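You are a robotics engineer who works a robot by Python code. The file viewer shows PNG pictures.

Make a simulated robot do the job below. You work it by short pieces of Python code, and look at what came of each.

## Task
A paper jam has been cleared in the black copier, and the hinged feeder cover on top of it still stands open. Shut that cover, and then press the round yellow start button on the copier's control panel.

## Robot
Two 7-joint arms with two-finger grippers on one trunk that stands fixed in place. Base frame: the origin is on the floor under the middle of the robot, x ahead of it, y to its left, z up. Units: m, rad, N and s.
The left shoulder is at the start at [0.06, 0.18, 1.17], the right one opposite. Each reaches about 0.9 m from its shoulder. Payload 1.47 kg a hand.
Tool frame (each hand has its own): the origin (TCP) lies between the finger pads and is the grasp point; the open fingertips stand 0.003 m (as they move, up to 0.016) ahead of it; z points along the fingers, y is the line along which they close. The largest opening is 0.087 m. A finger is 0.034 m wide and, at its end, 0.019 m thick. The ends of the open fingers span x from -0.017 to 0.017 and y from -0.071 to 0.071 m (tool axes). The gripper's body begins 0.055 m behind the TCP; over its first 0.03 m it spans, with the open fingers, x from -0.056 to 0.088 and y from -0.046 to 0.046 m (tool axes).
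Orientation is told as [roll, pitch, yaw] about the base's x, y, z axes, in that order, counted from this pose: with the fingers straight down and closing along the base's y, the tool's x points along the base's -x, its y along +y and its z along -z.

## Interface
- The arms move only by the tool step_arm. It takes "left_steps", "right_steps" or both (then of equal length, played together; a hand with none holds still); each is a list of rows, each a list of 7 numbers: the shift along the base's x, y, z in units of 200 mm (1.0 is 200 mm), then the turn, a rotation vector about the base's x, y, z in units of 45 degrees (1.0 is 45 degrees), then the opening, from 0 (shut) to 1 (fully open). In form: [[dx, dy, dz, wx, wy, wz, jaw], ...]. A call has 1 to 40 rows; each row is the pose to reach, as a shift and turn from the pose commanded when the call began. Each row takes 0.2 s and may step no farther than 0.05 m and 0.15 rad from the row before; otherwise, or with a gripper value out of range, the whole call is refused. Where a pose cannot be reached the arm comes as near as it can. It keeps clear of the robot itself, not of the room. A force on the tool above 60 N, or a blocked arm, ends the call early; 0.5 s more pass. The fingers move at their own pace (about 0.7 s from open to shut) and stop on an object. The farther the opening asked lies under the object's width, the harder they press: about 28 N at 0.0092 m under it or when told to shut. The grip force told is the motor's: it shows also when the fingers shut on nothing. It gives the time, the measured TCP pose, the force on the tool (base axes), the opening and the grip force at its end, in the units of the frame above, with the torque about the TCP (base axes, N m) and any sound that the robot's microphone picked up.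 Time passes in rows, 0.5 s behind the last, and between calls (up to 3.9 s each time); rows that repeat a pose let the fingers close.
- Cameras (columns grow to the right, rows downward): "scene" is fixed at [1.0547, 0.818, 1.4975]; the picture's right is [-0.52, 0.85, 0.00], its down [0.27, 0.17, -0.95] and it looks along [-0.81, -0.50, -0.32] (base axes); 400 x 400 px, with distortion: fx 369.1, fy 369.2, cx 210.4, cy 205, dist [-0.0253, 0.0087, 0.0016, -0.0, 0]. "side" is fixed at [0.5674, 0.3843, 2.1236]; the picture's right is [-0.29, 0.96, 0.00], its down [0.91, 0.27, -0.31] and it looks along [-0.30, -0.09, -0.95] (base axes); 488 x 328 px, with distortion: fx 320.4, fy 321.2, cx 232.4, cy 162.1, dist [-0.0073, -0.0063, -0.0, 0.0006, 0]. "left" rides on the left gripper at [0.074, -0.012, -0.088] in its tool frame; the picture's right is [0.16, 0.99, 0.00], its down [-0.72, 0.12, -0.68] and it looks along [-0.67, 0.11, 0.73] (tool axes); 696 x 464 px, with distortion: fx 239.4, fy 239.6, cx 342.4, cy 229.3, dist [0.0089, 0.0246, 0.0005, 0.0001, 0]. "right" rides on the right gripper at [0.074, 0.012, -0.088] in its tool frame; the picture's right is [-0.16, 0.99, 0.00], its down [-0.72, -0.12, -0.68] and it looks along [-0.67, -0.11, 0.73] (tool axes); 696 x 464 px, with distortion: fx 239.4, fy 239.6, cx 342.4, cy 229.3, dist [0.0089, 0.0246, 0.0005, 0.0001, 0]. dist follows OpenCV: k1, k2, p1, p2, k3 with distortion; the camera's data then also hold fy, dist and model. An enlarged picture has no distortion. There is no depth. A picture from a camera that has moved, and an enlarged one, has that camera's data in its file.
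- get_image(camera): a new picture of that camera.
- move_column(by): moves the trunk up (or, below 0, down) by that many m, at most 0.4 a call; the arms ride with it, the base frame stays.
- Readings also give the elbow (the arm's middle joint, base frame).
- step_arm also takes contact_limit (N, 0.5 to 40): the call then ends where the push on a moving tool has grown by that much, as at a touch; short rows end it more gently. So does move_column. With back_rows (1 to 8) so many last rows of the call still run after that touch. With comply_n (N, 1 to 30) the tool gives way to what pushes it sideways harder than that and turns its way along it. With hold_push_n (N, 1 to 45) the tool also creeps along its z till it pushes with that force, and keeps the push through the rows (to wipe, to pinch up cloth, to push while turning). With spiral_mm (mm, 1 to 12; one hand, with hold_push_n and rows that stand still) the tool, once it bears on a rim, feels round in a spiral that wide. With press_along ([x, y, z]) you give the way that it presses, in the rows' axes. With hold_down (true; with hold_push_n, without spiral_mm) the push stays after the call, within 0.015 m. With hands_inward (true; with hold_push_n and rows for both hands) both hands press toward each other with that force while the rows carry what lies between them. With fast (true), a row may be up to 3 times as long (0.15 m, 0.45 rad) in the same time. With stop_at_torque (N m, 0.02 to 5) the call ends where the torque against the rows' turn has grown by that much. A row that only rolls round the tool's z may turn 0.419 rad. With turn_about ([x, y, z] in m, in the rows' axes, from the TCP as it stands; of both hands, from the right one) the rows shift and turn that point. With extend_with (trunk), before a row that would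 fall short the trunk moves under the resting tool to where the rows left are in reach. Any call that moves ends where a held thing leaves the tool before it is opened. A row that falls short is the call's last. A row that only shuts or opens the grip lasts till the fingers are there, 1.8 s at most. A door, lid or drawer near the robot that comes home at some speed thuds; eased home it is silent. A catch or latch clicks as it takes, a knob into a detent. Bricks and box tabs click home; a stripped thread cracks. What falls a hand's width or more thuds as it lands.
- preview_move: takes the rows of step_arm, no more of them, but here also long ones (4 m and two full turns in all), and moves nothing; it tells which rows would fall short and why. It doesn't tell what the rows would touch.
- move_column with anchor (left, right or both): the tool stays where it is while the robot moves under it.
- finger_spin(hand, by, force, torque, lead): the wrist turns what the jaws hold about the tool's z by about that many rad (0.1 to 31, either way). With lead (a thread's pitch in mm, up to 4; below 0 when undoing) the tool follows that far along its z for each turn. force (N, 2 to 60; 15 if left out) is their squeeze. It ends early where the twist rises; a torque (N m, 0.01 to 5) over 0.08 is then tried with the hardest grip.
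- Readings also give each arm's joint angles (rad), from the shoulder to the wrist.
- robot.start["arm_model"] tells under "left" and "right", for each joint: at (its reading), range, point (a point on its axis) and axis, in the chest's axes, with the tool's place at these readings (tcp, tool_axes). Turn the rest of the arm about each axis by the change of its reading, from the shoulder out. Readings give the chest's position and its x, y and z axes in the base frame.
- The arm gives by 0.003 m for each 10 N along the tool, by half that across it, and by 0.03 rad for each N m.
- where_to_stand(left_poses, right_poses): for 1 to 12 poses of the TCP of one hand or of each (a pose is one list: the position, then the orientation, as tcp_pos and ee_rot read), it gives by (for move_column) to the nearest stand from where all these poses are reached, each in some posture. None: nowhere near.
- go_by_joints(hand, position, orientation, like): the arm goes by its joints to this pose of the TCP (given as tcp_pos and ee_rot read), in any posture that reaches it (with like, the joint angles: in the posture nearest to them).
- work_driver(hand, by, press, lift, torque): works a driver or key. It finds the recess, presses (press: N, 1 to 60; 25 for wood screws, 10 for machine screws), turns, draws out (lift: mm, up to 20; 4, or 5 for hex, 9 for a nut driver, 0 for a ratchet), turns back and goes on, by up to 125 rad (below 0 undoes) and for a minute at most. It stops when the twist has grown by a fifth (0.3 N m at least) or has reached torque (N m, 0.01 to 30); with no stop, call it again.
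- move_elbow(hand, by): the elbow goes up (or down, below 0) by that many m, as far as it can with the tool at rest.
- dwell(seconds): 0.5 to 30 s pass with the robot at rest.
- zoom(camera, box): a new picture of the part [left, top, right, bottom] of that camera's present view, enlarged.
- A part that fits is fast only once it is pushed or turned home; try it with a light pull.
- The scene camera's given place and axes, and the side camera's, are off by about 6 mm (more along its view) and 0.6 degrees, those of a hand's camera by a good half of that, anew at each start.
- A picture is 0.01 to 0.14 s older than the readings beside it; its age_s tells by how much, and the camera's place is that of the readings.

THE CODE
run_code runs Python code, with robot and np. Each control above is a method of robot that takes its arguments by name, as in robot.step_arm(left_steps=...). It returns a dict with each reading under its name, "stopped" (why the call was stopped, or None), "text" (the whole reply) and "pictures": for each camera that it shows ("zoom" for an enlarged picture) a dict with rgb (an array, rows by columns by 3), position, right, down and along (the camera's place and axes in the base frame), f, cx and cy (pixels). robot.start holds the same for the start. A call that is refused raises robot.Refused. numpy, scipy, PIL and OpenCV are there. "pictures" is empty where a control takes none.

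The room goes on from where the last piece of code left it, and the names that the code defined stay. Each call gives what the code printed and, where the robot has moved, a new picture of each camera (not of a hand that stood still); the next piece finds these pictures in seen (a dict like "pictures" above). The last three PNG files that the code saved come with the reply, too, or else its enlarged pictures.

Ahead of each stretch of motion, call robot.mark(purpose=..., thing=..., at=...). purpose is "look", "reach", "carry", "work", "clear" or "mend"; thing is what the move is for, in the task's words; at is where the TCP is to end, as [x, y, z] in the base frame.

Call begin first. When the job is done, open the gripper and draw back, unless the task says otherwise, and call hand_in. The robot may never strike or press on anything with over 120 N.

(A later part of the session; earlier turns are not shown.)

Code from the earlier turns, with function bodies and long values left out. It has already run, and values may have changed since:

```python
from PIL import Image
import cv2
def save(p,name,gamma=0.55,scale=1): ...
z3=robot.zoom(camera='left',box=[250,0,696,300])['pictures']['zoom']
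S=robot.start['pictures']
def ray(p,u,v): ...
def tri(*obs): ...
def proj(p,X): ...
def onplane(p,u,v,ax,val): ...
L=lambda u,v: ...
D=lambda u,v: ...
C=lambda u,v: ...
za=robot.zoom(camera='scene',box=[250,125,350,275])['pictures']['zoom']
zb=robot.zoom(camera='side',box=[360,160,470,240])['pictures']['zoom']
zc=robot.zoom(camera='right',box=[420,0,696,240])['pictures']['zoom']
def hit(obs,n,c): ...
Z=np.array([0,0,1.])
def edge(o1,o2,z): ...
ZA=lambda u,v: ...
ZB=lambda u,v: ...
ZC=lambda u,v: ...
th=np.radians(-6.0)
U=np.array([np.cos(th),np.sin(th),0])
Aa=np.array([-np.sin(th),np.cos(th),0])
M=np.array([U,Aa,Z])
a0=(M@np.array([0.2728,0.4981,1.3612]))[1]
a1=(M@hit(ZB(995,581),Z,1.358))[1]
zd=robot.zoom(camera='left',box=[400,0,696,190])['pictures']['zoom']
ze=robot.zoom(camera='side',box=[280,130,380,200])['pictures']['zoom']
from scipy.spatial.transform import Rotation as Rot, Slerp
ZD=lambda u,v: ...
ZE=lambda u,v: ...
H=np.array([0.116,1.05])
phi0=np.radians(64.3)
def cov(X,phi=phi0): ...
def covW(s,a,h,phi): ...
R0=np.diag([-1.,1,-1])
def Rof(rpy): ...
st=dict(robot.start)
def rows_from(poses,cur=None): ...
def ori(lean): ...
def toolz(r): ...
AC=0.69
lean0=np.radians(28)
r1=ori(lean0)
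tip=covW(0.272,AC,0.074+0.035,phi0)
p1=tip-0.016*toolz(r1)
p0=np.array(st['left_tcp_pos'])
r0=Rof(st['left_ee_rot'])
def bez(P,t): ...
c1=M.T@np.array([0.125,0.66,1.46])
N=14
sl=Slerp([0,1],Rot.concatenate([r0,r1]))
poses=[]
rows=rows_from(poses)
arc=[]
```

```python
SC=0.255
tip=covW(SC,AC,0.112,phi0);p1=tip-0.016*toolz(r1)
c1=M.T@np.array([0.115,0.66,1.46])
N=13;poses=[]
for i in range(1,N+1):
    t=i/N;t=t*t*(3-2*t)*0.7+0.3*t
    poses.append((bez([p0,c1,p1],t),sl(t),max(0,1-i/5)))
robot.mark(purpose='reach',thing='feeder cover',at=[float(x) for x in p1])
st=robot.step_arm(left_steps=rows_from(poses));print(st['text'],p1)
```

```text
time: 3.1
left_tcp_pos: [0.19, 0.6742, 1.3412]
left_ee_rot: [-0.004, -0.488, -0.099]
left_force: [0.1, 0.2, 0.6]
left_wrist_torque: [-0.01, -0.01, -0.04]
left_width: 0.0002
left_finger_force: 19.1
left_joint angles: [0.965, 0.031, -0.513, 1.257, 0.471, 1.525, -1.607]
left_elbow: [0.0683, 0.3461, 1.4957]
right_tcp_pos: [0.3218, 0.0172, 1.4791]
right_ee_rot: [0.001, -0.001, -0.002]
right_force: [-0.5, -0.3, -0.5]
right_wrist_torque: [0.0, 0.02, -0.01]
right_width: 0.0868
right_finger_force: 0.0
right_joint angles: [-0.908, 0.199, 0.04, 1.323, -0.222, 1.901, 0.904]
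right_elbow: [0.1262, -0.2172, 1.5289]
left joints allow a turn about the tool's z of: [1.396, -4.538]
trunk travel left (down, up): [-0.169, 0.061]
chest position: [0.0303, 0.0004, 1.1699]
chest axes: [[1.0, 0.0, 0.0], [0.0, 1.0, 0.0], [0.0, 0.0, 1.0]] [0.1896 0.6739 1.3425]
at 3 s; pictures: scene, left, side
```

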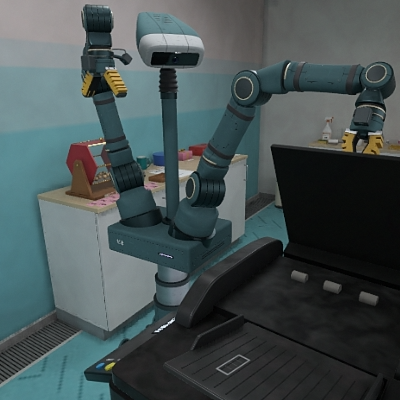

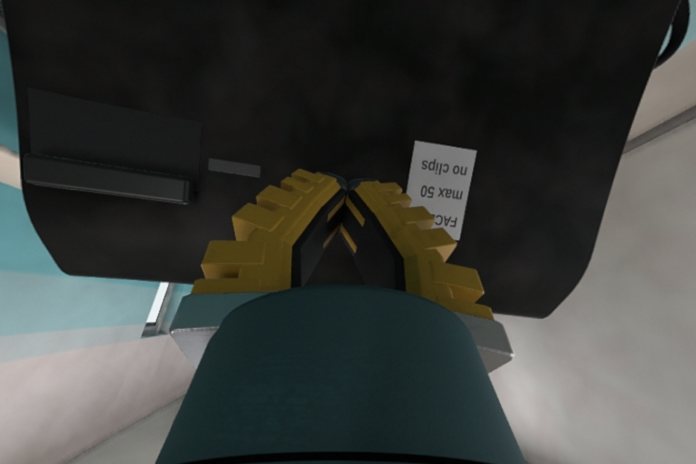

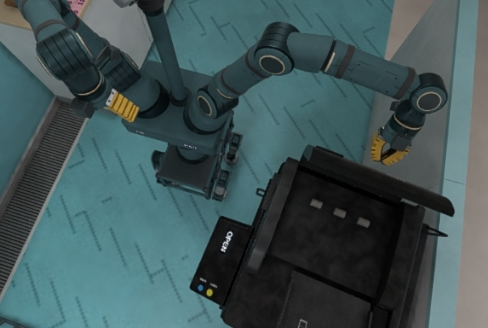

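```python
def arcpose(ph,dh=0):
    lean=lean0*np.clip(ph/phi0,0,1);r=ori(lean)
    return covW(SC,AC,0.080+0.017*abs(np.sin(ph-lean))+dh,ph)-0.016*toolz(r),r,0
poses=[arcpose(phi0,0.011),arcpose(phi0)]+[arcpose(np.radians(d)) for d in (62,60,58,56)]
robot.mark(purpose='work',thing='feeder cover',at=[float(x) for x in arcpose(0)[0]])
st=robot.step_arm(left_steps=rows_from(poses),contact_limit=20);print(st['text'],st['stopped'],poses[-1][0])
```

```text
time: 6.1
left_tcp_pos: [0.2484, 0.6655, 1.3271]
left_ee_rot: [0.006, -0.429, -0.11]
left_force: [-0.2, -0.3, 0.7]
left_wrist_torque: [0.03, -0.03, 0.02]
left_width: 0.0002
left_finger_force: 18.7
left_joint angles: [0.86, 0.037, -0.429, 1.293, 0.347, 1.412, -1.456]
left_elbow: [0.0787, 0.3496, 1.4946]
right_tcp_pos: [0.3218, 0.0173, 1.4791]
right_ee_rot: [0.001, -0.001, -0.002]
right_force: [0.7, -0.4, -0.8]
right_wrist_torque: [-0.02, 0.01, 0.0]
right_width: 0.0868
right_finger_force: 0.0
right_joint angles: [-0.908, 0.199, 0.04, 1.325, -0.222, 1.901, 0.904]
right_elbow: [0.1262, -0.2172, 1.5289]
left joints allow a turn about the tool's z of: [1.571, -4.363]
trunk travel left (down, up): [-0.169, 0.061]
chest position: [0.0302, 0.0004, 1.1699]
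chest axes: [[1.0, 0.0, 0.0001], [0.0, 1.0, 0.0], [-0.0001, 0.0, 1.0]] None [0.2494 0.6676 1.3257]
at 6 s; pictures: scene, left, side
```

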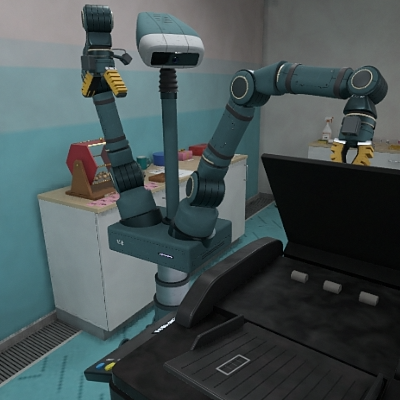

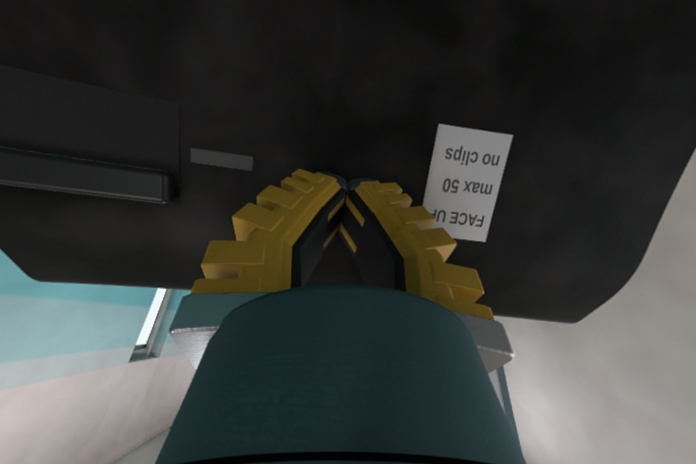

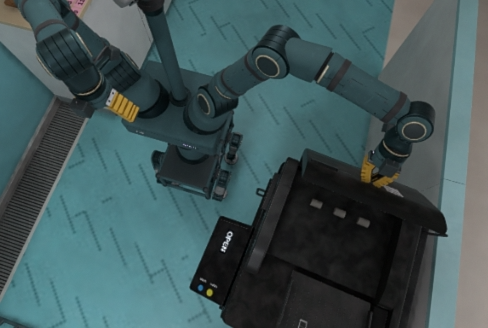

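```python
zf=robot.zoom(camera='scene',box=[240,130,340,280])['pictures']['zoom']
save(zf,'a.png',0.45,2.5)
for d in (58,57,56,55,54):
    print(d,(proj(zf,covW(0.324,a0,0.0387,np.radians(d)))+.5)*2.5-.5)
```

```text
58 [[319.4778 166.9781]]
57 [[311.3152 176.703 ]]
56 [[303.1465 186.7498]]
55 [[294.976  197.1166]]
54 [[286.808  207.8015]]
at 6 s; pictures: a.png
```

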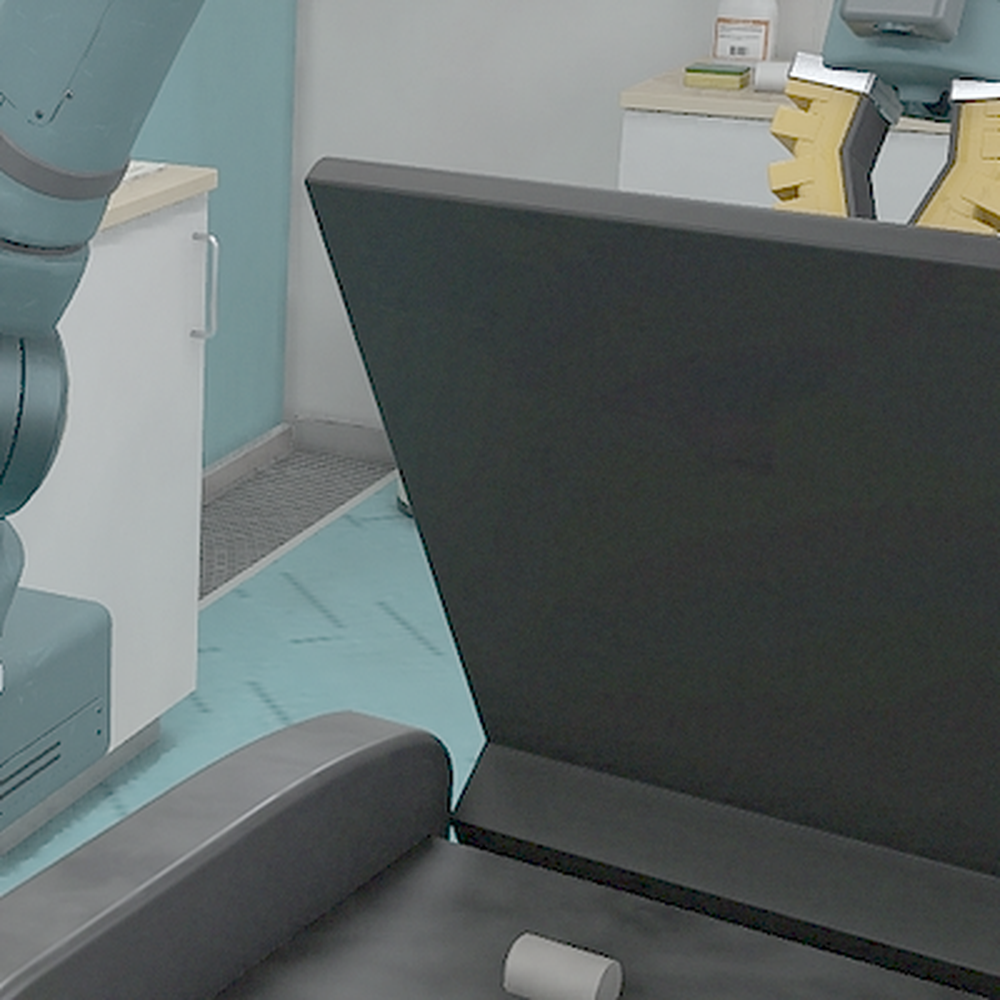

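```python
degs=[54,51,47.5,43.5,39.5,35.5,31.5,27.5,23.5,19.5,16,13,10.5,8.5,7]
poses=[arcpose(np.radians(d)) for d in degs]
st=robot.step_arm(left_steps=rows_from(poses));print(st['text'],st['stopped'],poses[-1][0])
```

```text
time: 9.4
left_tcp_pos: [0.4308, 0.6507, 1.1778]
left_ee_rot: [-0.005, -0.05, -0.105]
left_force: [-0.3, 0.0, 0.2]
left_wrist_torque: [-0.01, -0.01, 0.01]
left_width: 0.0002
left_finger_force: 18.8
left_joint angles: [0.588, 0.445, -0.349, 1.152, -0.026, 1.271, -0.993]
left_elbow: [0.2097, 0.3964, 1.4264]
right_tcp_pos: [0.322, 0.0173, 1.479]
right_ee_rot: [0.001, -0.001, -0.002]
right_force: [0.2, 0.8, 0.7]
right_wrist_torque: [0.0, 0.02, 0.0]
right_width: 0.0868
right_finger_force: 0.0
right_joint angles: [-0.908, 0.199, 0.04, 1.325, -0.222, 1.901, 0.904]
right_elbow: [0.1262, -0.2172, 1.5289]
left joints allow a turn about the tool's z of: [2.094, -4.538]
trunk travel left (down, up): [-0.169, 0.061]
chest position: [0.0304, 0.0005, 1.1699]
chest axes: [[1.0, 0.0, -0.0001], [0.0, 1.0, -0.0001], [0.0001, 0.0001, 1.0]]
heard: thud None [0.4285 0.6488 1.1776]
at 9 s; pictures: scene, left, side
```

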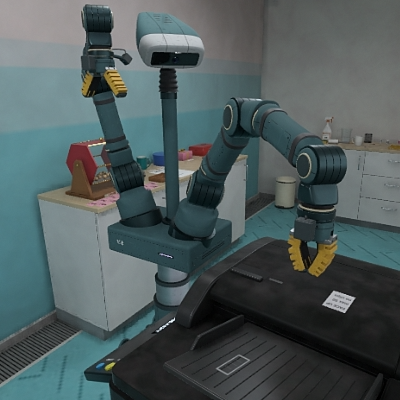

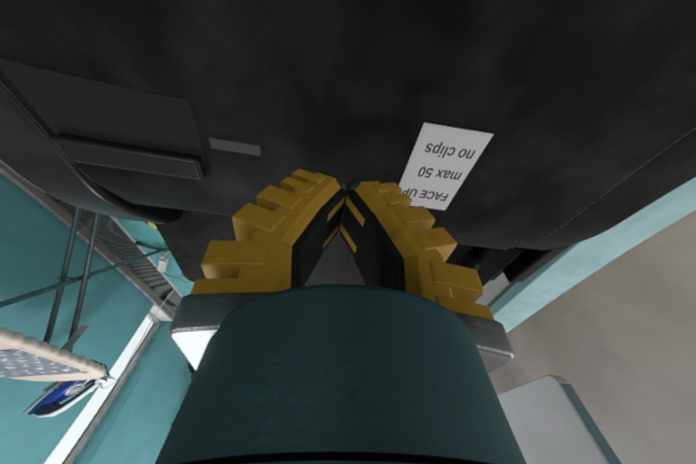

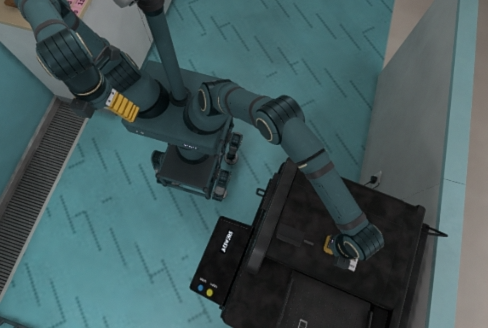

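```python
zg=robot.zoom(camera='scene',box=[170,220,330,380])['pictures']['zoom']
zh=robot.zoom(camera='side',box=[180,210,280,315])['pictures']['zoom']
zi=robot.zoom(camera='scene',box=[75,310,165,400])['pictures']['zoom']
save(zg,'a.png',0.45,2.5);save(zh,'b.png',0.55,2.5);save(zi,'c.png',0.55,2.5)
for d in (-1,0,1,2,3):
    print(d,(proj(zg,covW(0.324,a0,0.0387,np.radians(d)))+.5)*2.5-.5)
print(tri((seen['left'],425,123),(seen['scene'],335,291)))
```

```text
-1 [[259.8321 467.9467]]
0 [[261.0079 452.1144]]
1 [[262.3704 436.1303]]
2 [[263.9198 420.0036]]
3 [[265.656  403.7436]]
(array([0.4065, 0.6983, 1.1192]), [0.0001, 0.0001])
at 9 s; pictures: a.png, b.png, c.png
```

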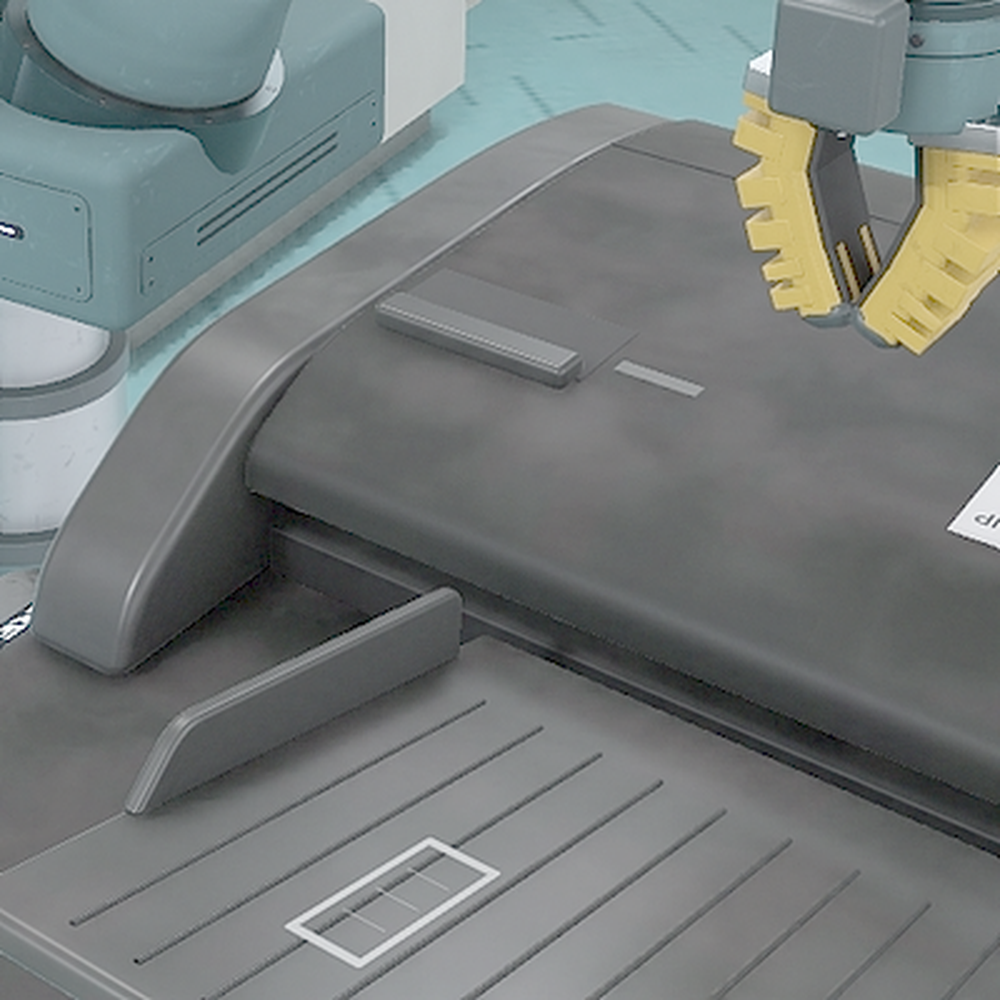

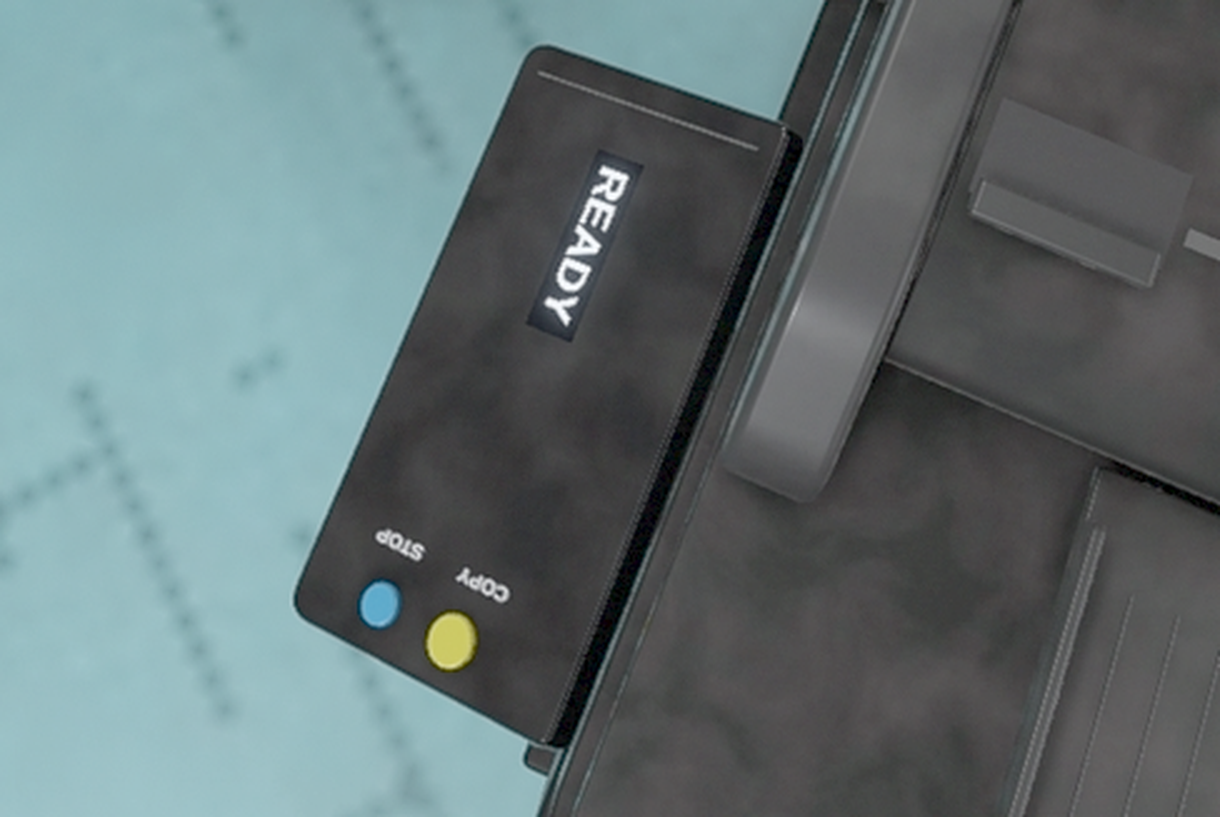

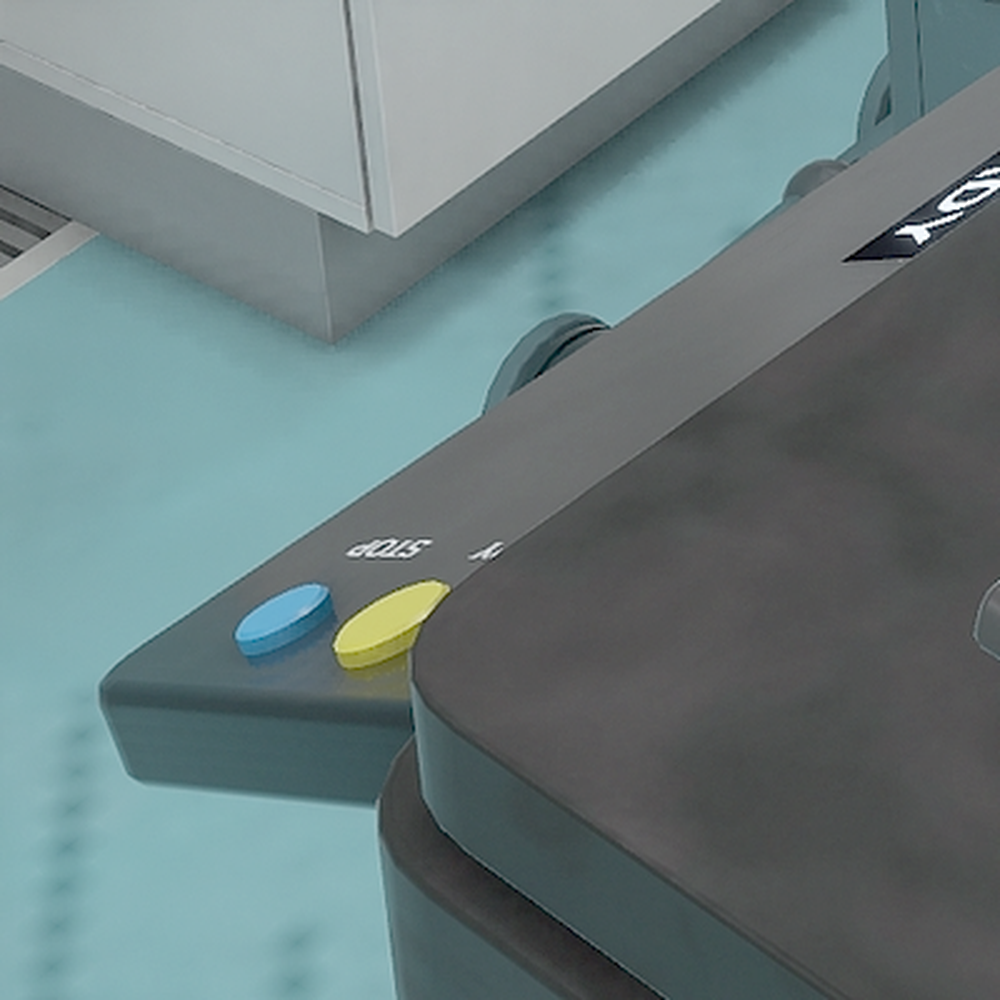

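```python
ZH=lambda u,v:(zh,(u+.5)/2.5-.5,(v+.5)/2.5-.5)
ZI=lambda u,v:(zi,(u+.5)/2.5-.5,(v+.5)/2.5-.5)
def blob(p,box,col):
    im=p['rgb'].astype(float);x0,y0,x1,y1=box;s=im[y0:y1,x0:x1]
    w=(np.minimum(s[...,0],s[...,1])-s[...,2]) if col=='y' else (s[...,2]-s[...,0])
    m=w>0.55*w.max();ys,xs=np.nonzero(m);return (p,xs.mean()+x0,ys.mean()+y0)
ly=blob(z3,(76,285,96,305),'y');lb=blob(z3,(62,278,76,292),'b');print(ly[1:],lb[1:])
Y,e=tri(ly,ZH(451,642),ZI(392,617));print('Y',Y,e,M@Y)
B,e=tri(lb,ZH(380,604),ZI(282,613));print('B',B,e,M@B)
print('B LR',tri(lb,ZC(353,673)),'B side R',tri(ZH(380,604),ZC(353,673)),'B L side',tri(lb,ZH(380,604)),'B all',tri(lb,ZH(380,604),ZI(282,613),ZC(353,673)))
P1,e1=tri(ZH(539,72),ZC(399,294));P2,e2=tri(ZH(758,148),ZC(647,305));print(M@P1,M@P2,e1,e2,np.degrees(np.arctan2((P2-P1)[2],(M@(P2-P1))[1])))
print(np.degrees(np.arctan2((Y-B)[2],(M@(Y-B))[1])),np.linalg.norm(Y-B))
print('lid edge',M@hit(ZI(600,478),Z,1.04),M@hit(ZH(650,640),Z,1.04), 'cheek foot',M@tri(ZH(724,465),ZC(660,581))[0])
```

```text
(np.float64(84.92105263157895), np.float64(295.2368421052632)) (np.float64(67.8), np.float64(285.64))
Y [0.6622 0.336  0.9693] [0.0036, 0.0034, 0.0068] [0.6234 0.4034 0.9693]
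B [0.6582 0.3009 0.9508] [0.0037, 0.0035, 0.0071] [0.6231 0.368  0.9508]
B LR (array([0.6614, 0.2973, 0.9474]), [0.0019, 0.0019]) B side R (array([0.6606, 0.2976, 0.9453]), [0.0, 0.0]) B L side (array([0.6601, 0.2982, 0.9526]), [0.0, 0.0]) B all (array([0.6584, 0.2993, 0.9488]), [0.0038, 0.0024, 0.0078, 0.003])
[0.3823 0.3352 0.9248] [0.382  0.4449 0.9833] [0.0004, 0.0004] [0.0006, 0.0006] 28.067022958390158
27.588795099219077 0.039952982376474155
lid edge [0.6262 0.4804 1.04  ] [0.5879 0.4772 1.04  ] cheek foot [0.5136 0.4799 1.0427]
at 9 s; pictures: none, as the robot has not moved
```

```python
zj=robot.zoom(camera='scene',box=[280,220,347,287])['pictures']['zoom']
pc=np.array(st['left_tcp_pos']);rc=Rof(st['left_ee_rot']);Rt=rc.as_matrix()@R0
im=cv2.resize((255*(zj['rgb']/255.)**0.6).astype(np.uint8),None,fx=2.5,fy=2.5,interpolation=cv2.INTER_CUBIC)
for y in (-0.03,-0.02,-0.01,0,0.01,0.02,0.03):
    q=(proj(zj,np.array([pc+Rt@[x,y,0.016] for x in (-0.01,0.01)]))+.5)*2.5-.5
    cv2.line(im,tuple(int(v) for v in q[0]),tuple(int(v) for v in q[1]),(255,0,0),1)
Image.fromarray(im).save('a.png')
zk=robot.zoom(camera='left',box=[260,140,440,260])['pictures']['zoom'];save(zk,'b.png',0.5,1.5)
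```

```text
at 9 s; pictures: a.png, b.png
```

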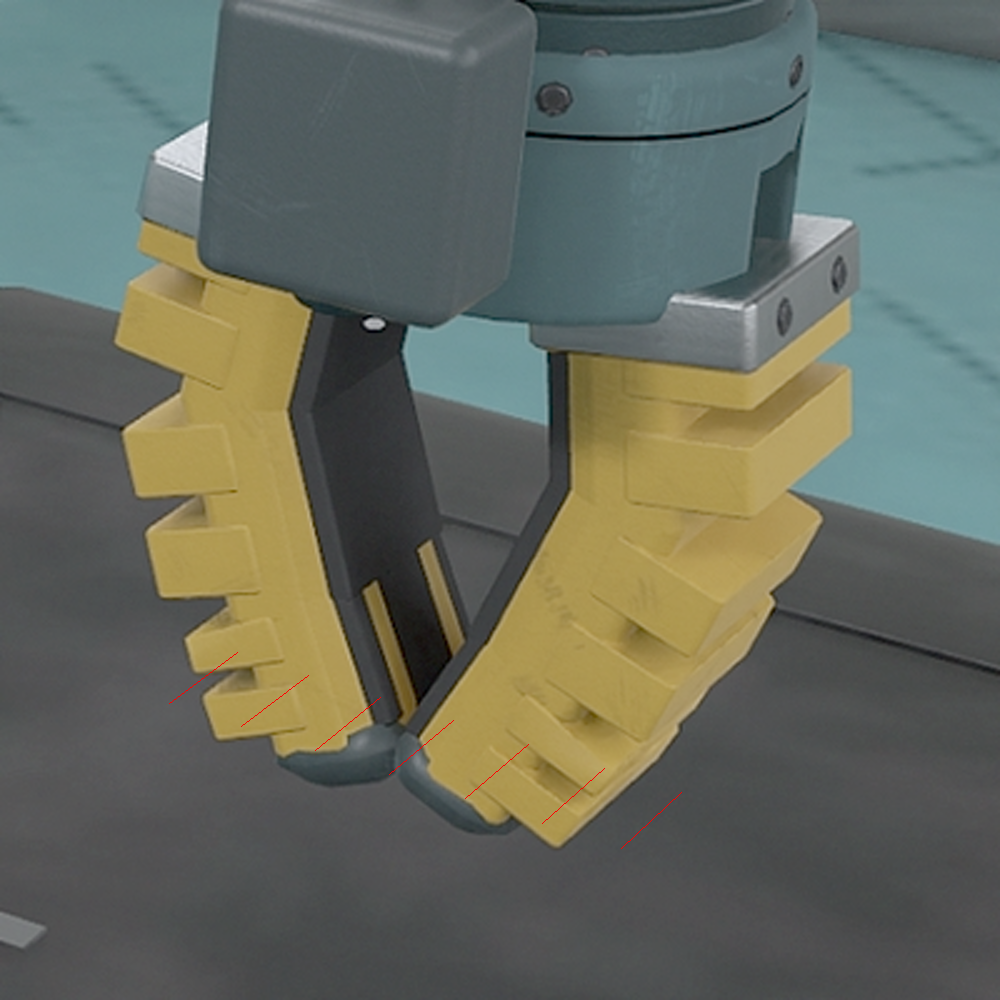

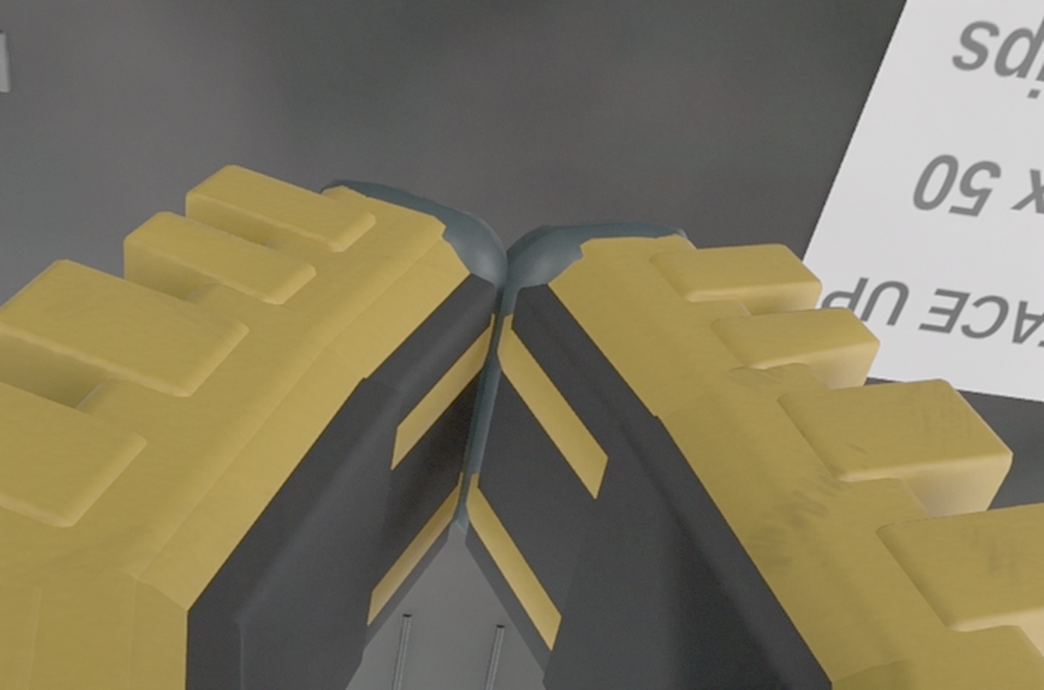

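```python
tl=np.radians(28);nrm=-np.sin(tl)*Aa+np.cos(tl)*Z;slope=np.cos(tl)*Aa+np.sin(tl)*Z
Yb=np.array([0.664,0.333,0.968])
rb=Rot.from_euler('z',th)*Rot.from_euler('x',np.radians(32));print(toolz(rb),-nrm)
pre=Yb+0.007*slope+0.035*nrm-0.019*toolz(rb)
p0=np.array(st['left_tcp_pos']);r0=Rof(st['left_ee_rot']);sl=Slerp([0,1],Rot.concatenate([r0,rb]))
P=[p0,p0+np.array([0.07,-0.13,0.05]),pre+0.17*nrm+np.array([-0.02,0.06,0.02]),pre]
ts=np.linspace(0,1,200);pts=np.array([bez(P,t) for t in ts]);cl=np.r_[0,np.cumsum(np.linalg.norm(np.diff(pts,axis=0),axis=1))]
N=17;poses=[]
for i in range(1,N+1):
    t=i/N;t=t*t*(3-2*t)*0.8+0.2*t
    poses.append((bez(P,np.interp(t*cl[-1],cl,ts)),sl(t),0));print(M@poses[-1][0])
rows=rows_from(poses)
print(np.linalg.norm(np.diff(np.array([[0]*7]+rows)[:,:3],axis=0),axis=1)*0.2)
pv=robot.preview_move(left_steps=rows)['text'];print(pv)
if 'every row is in reach' in pv:
    robot.mark(purpose='reach',thing='yellow start button',at=[float(x) for x in pre])
    st=robot.step_arm(left_steps=rows);print(st['text'],st['stopped'],pre)
```

```text
[ 0.0554  0.527  -0.848 ] [ 0.0491  0.4669 -0.8829]
[0.3658 0.6844 1.1808]
[0.3752 0.6706 1.1854]
[0.3885 0.6516 1.1904]
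[0.4051 0.628  1.1948]
[0.4246 0.6008 1.1974]
[0.4464 0.571  1.1977]
[0.4699 0.5394 1.195 ]
[0.4945 0.5073 1.1886]
[0.5194 0.4759 1.1781]
[0.5438 0.4466 1.1632]
[0.5665 0.4211 1.1436]
[0.5864 0.401  1.1198]
[0.6022 0.3875 1.0935]
[0.6133 0.3806 1.0675]
[0.6202 0.3787 1.0449]
[0.6239 0.3792 1.0281]
[0.6256 0.3803 1.0183]
[0.0099 0.0173 0.0237 0.0291 0.0336 0.037  0.0395 0.0409 0.0414 0.0409
 0.0394 0.0369 0.0335 0.0291 0.0237 0.0173 0.0099]
every row is in reach
time: 13.3
left_tcp_pos: [0.6584, 0.3119, 1.0179]
left_ee_rot: [0.562, -0.005, -0.102]
left_force: [0.3, -0.2, -0.6]
left_wrist_torque: [0.0, -0.01, 0.01]
left_width: 0.0002
left_finger_force: 19.2
left_joint angles: [-0.197, 0.916, -0.396, 1.375, -0.764, 0.932, 0.337]
left_elbow: [0.368, 0.2027, 1.3659]
right_tcp_pos: [0.3217, 0.0174, 1.4791]
right_ee_rot: [0.001, -0.001, -0.002]
right_force: [-0.5, -0.7, 0.0]
right_wrist_torque: [-0.04, -0.01, 0.04]
right_width: 0.0868
right_finger_force: 0.1
right_joint angles: [-0.908, 0.197, 0.04, 1.326, -0.222, 1.899, 0.904]
right_elbow: [0.1262, -0.2172, 1.5289]
left joints allow a turn about the tool's z of: [3.491, -3.665]
trunk travel left (down, up): [-0.169, 0.061]
chest position: [0.0302, 0.0006, 1.1704]
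chest axes: [[1.0, 0.0, 0.0001], [0.0, 1.0, -0.0002], [-0.0001, 0.0002, 1.0]] None [0.6619 0.3128 1.0183]
at 13 s; pictures: scene, left, side
```

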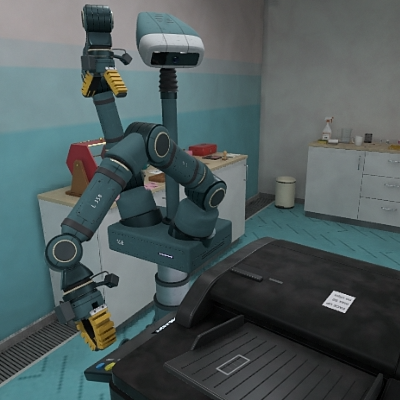

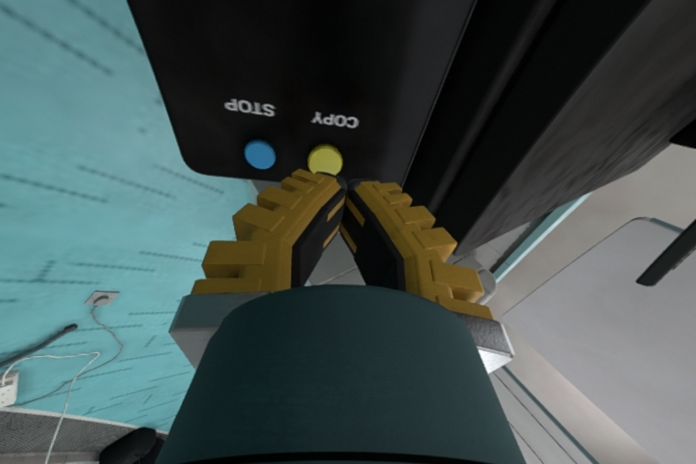

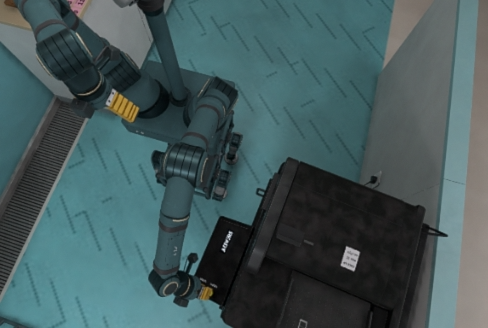

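```python
zl=robot.zoom(camera='left',box=[225,110,375,210])['pictures']['zoom'];save(zl,'a.png',0.7,1)
pl=seen['left']
oy=(pl,325,161.5);ob=(pl,259.5,155.5)
for nm,o,others in (('Y',oy,[ly,ZH(451,642),ZI(392,617)]),('B',ob,[lb,ZH(380,604),ZI(282,613)])):
    print(nm,tri(o,*others),tri(o,others[1]),tri(o,others[2]))
for dz in (-0.005,0,0.005):
    y_=hit(oy,nrm,Yb@nrm+dz);b_=hit(ob,nrm,Yb@nrm+dz);print(dz,y_,b_,np.linalg.norm(y_-b_))
zm=robot.zoom(camera='scene',box=[65,305,155,395])['pictures']['zoom'];save(zm,'b.png',0.6,2.5)
```

```text
Y (array([0.662 , 0.3346, 0.9667]), [0.0031, 0.0043, 0.0029, 0.0073]) (array([0.6644, 0.3337, 0.9613]), [0.0008, 0.0008]) (array([0.6586, 0.3352, 0.9642]), [0.0041, 0.0041])
B (array([0.6581, 0.2991, 0.9487]), [0.0034, 0.0041, 0.0026, 0.0078]) (array([0.661 , 0.2973, 0.942 ]), [0.0001, 0.0001]) (array([0.6549, 0.2996, 0.9462]), [0.0048, 0.0048])
-0.005 [0.6629 0.3335 0.9626] [0.6604 0.297  0.9431] 0.041449128829853486
0 [0.6601 0.3311 0.9668] [0.6576 0.2959 0.948 ] 0.040023215423740315
0.005 [0.6572 0.3287 0.971 ] [0.6548 0.2947 0.9529] 0.038597302017627136
at 13 s; pictures: a.png, b.png
```

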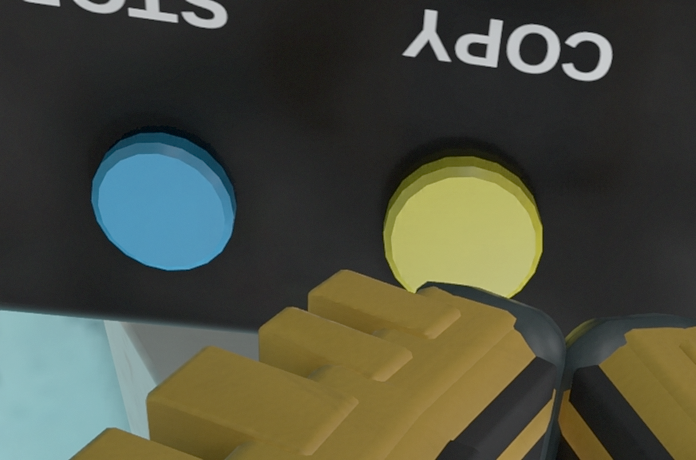

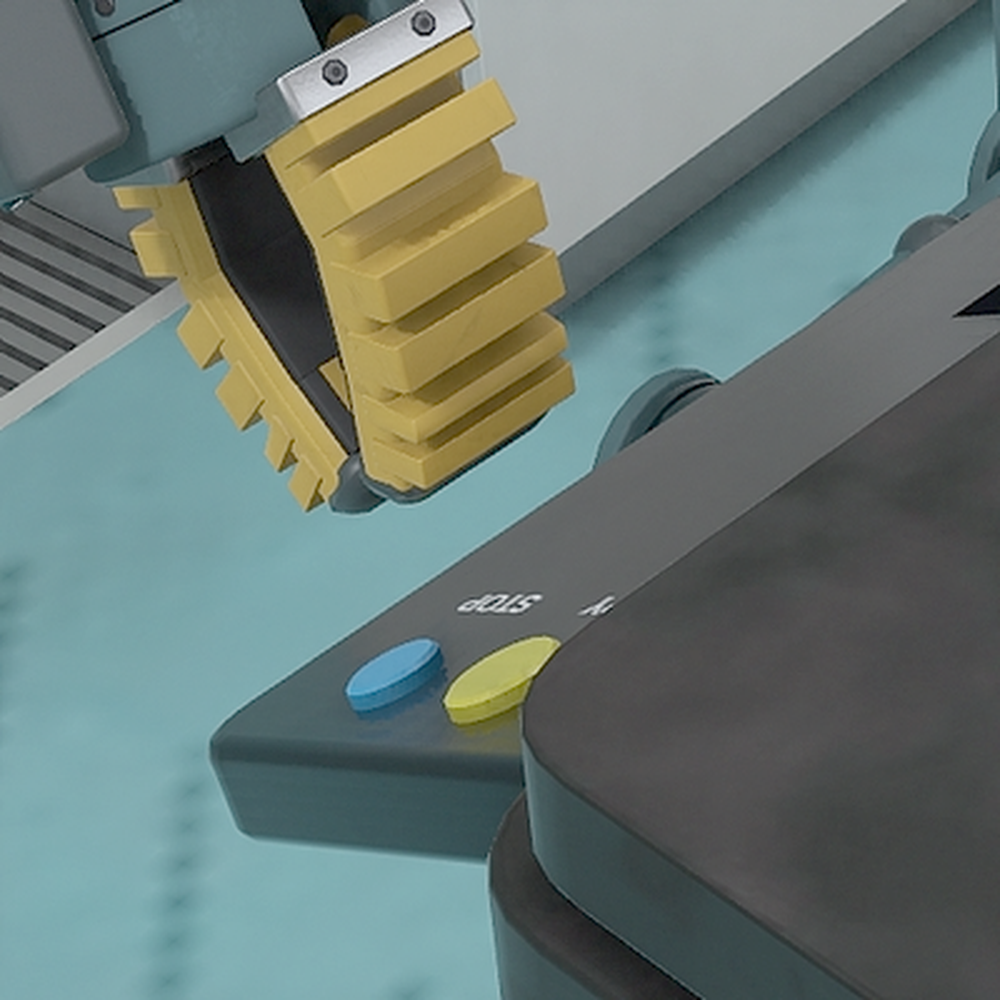

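```python
Yb=np.array([0.6612,0.332,0.9652])
touch=Yb+0.007*slope-0.019*toolz(rb)
poses=[(touch+d*nrm,rb,0) for d in (0.027,0.017,0.009,0.004,0.001,-0.001,-0.003,-0.005,-0.007,-0.009,-0.011,-0.013)]+[(touch+d*nrm,rb,0) for d in (0.003,0.027)]
robot.mark(purpose='work',thing='yellow start button',at=[float(x) for x in touch])
st=robot.step_arm(left_steps=rows_from(poses),contact_limit=8,back_rows=2);print(st['text'],st['stopped'],touch)
print((np.array(st['left_tcp_pos'])-touch)@nrm)
zh2=robot.zoom(camera='side',box=[180,210,280,315])['pictures']['zoom'];save(zh2,'a.png',0.6,2)
```

```text
time: 17.4
left_tcp_pos: [0.6629, 0.3122, 1.0173]
left_ee_rot: [0.555, 0.0, -0.11]
left_force: [0.6, 0.3, -0.1]
left_wrist_torque: [0.0, 0.0, 0.03]
left_width: 0.0002
left_finger_force: 18.8
left_joint angles: [-0.188, 0.923, -0.393, 1.358, -0.757, 0.934, 0.316]
left_elbow: [0.3688, 0.2037, 1.3701]
right_tcp_pos: [0.322, 0.0174, 1.479]
right_ee_rot: [0.001, -0.001, -0.002]
right_force: [0.5, 0.0, -0.1]
right_wrist_torque: [0.02, 0.0, 0.01]
right_width: 0.0868
right_finger_force: 0.1
right_joint angles: [-0.908, 0.199, 0.04, 1.326, -0.222, 1.899, 0.904]
right_elbow: [0.1262, -0.2172, 1.5289]
left joints allow a turn about the tool's z of: [3.491, -3.665]
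a touch in row 11; it went on from row 13
trunk travel left (down, up): [-0.17, 0.06]
chest position: [0.0304, 0.0006, 1.1703]
chest axes: [[1.0, 0.0, -0.0001], [0.0, 1.0, -0.0001], [0.0001, 0.0001, 1.0]]
heard: click None [0.6608 0.3281 0.9846]
0.03620904331248152
at 17 s; pictures: scene, left, side, a.png
```

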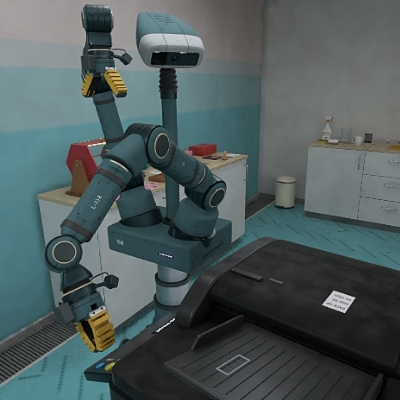

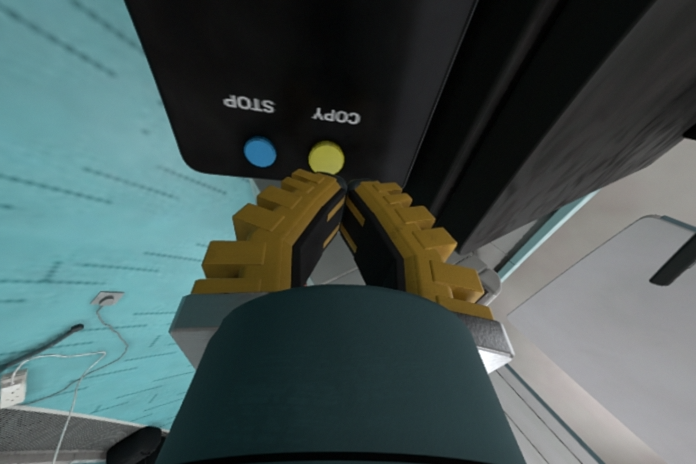

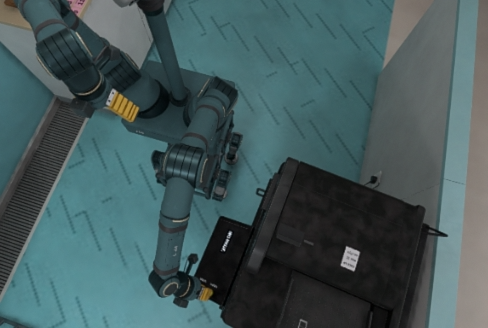

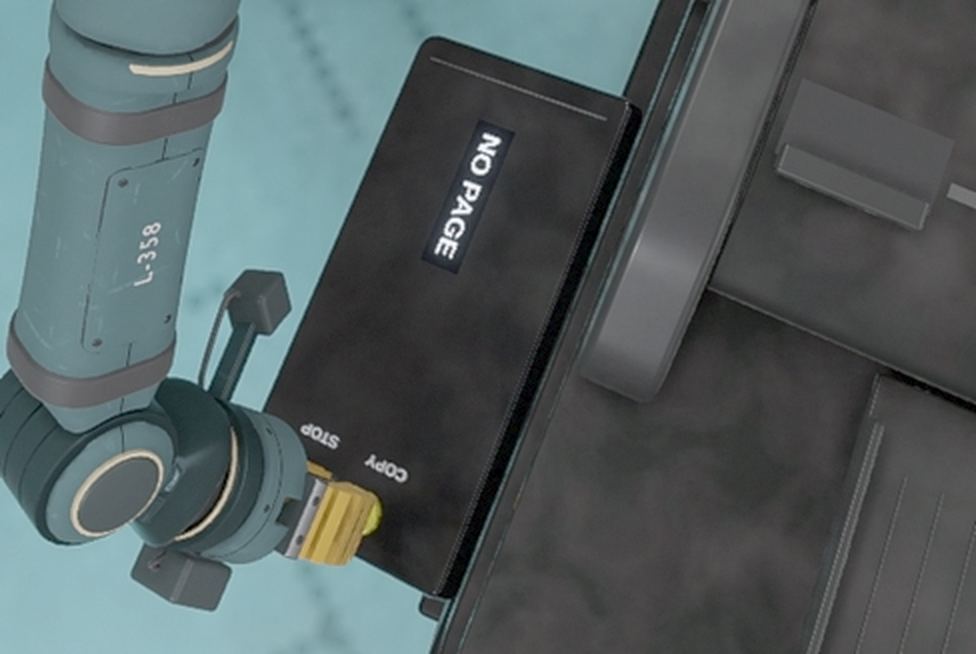

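```python
p0=np.array(st['left_tcp_pos']);r0=Rof(st['left_ee_rot'])
pe=p0+np.array([-0.04,-0.04,0.13]);sl=Slerp([0,1],Rot.concatenate([r0,Rot.from_euler('z',th)*Rot.from_euler('x',np.radians(15))]))
poses=[(p0+t*(pe-p0),sl(t),j) for t,j in zip((0.12,0.33,0.58,0.8,0.94,1),(0,0.3,0.7,1,1,1))]
robot.mark(purpose='clear',thing='yellow start button',at=[float(x) for x in pe])
st=robot.step_arm(left_steps=rows_from(poses));print(st['text'],st['stopped'])
save(robot.zoom(camera='side',box=[180,150,440,328])['pictures']['zoom'],'a.png',0.55,2)
save(robot.zoom(camera='scene',box=[170,220,330,380])['pictures']['zoom'],'b.png',0.5,2)
```

```text
time: 19.0
left_tcp_pos: [0.6225, 0.2704, 1.1456]
left_ee_rot: [0.264, 0.003, -0.102]
left_force: [-0.1, -0.1, 0.6]
left_wrist_torque: [0.0, 0.01, 0.01]
left_width: 0.0868
left_finger_force: 0.1
left_joint angles: [-0.183, 0.621, -0.239, 1.407, -0.524, 1.148, 0.106]
left_elbow: [0.2963, 0.2416, 1.4433]
right_tcp_pos: [0.3217, 0.0173, 1.4791]
right_ee_rot: [0.001, -0.001, -0.002]
right_force: [0.2, 0.0, -0.4]
right_wrist_torque: [0.02, 0.0, -0.01]
right_width: 0.0868
right_finger_force: 0.0
right_joint angles: [-0.908, 0.199, 0.04, 1.326, -0.222, 1.899, 0.904]
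right_elbow: [0.1262, -0.2172, 1.5289]
left joints allow a turn about the tool's z of: [3.316, -2.967]
trunk travel left (down, up): [-0.17, 0.06]
chest position: [0.0302, 0.0004, 1.1703]
chest axes: [[1.0, 0.0, 0.0001], [0.0, 1.0, 0.0], [-0.0001, 0.0, 1.0]] None
at 19 s; pictures: scene, left, side, a.png, b.png
```

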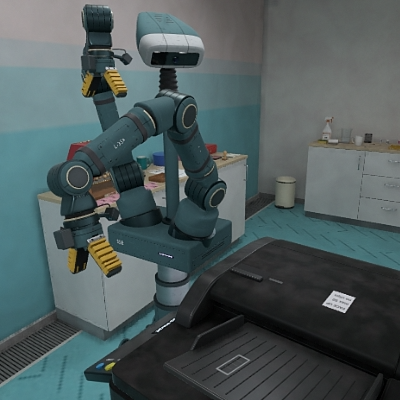

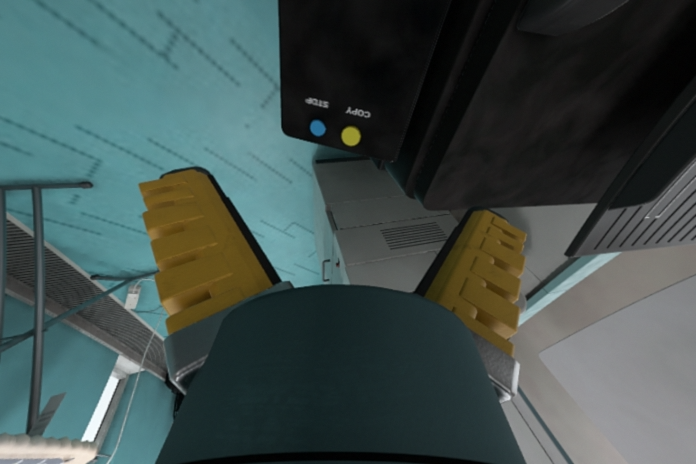

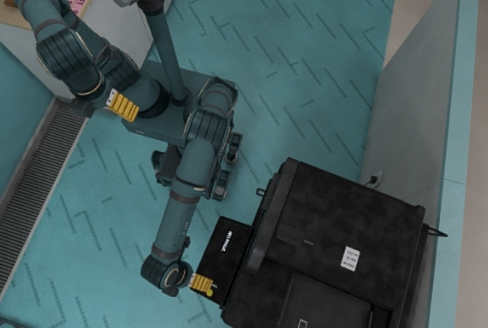

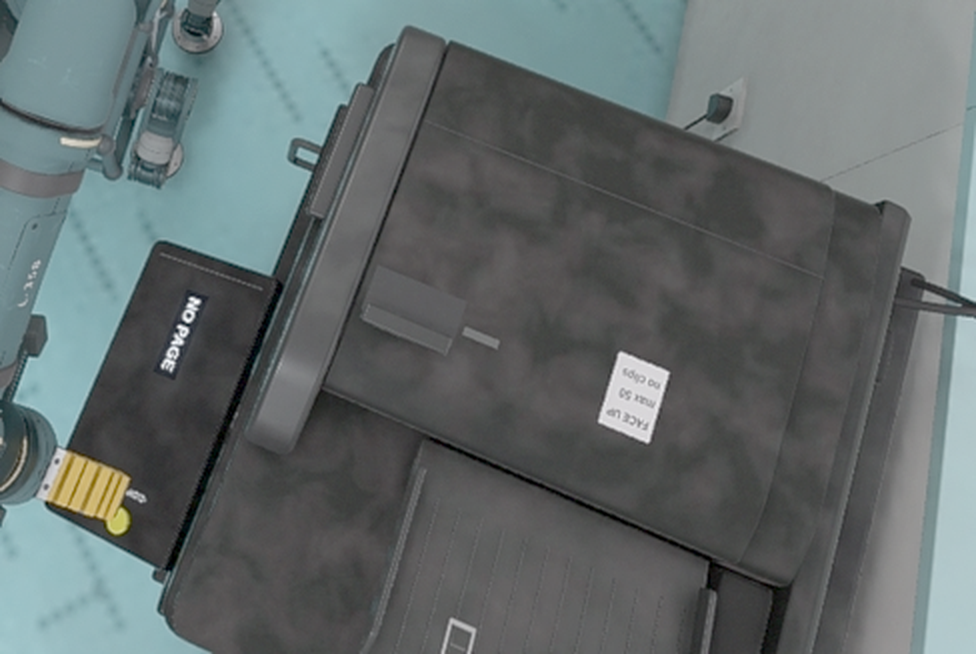

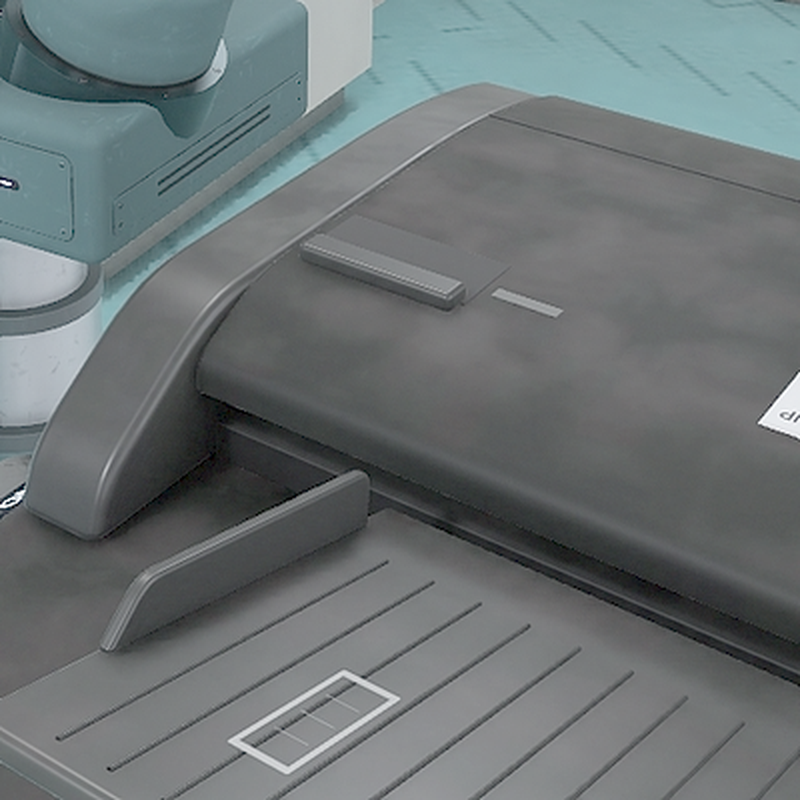

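Request:
hand_in()

```text
Handed in.
```

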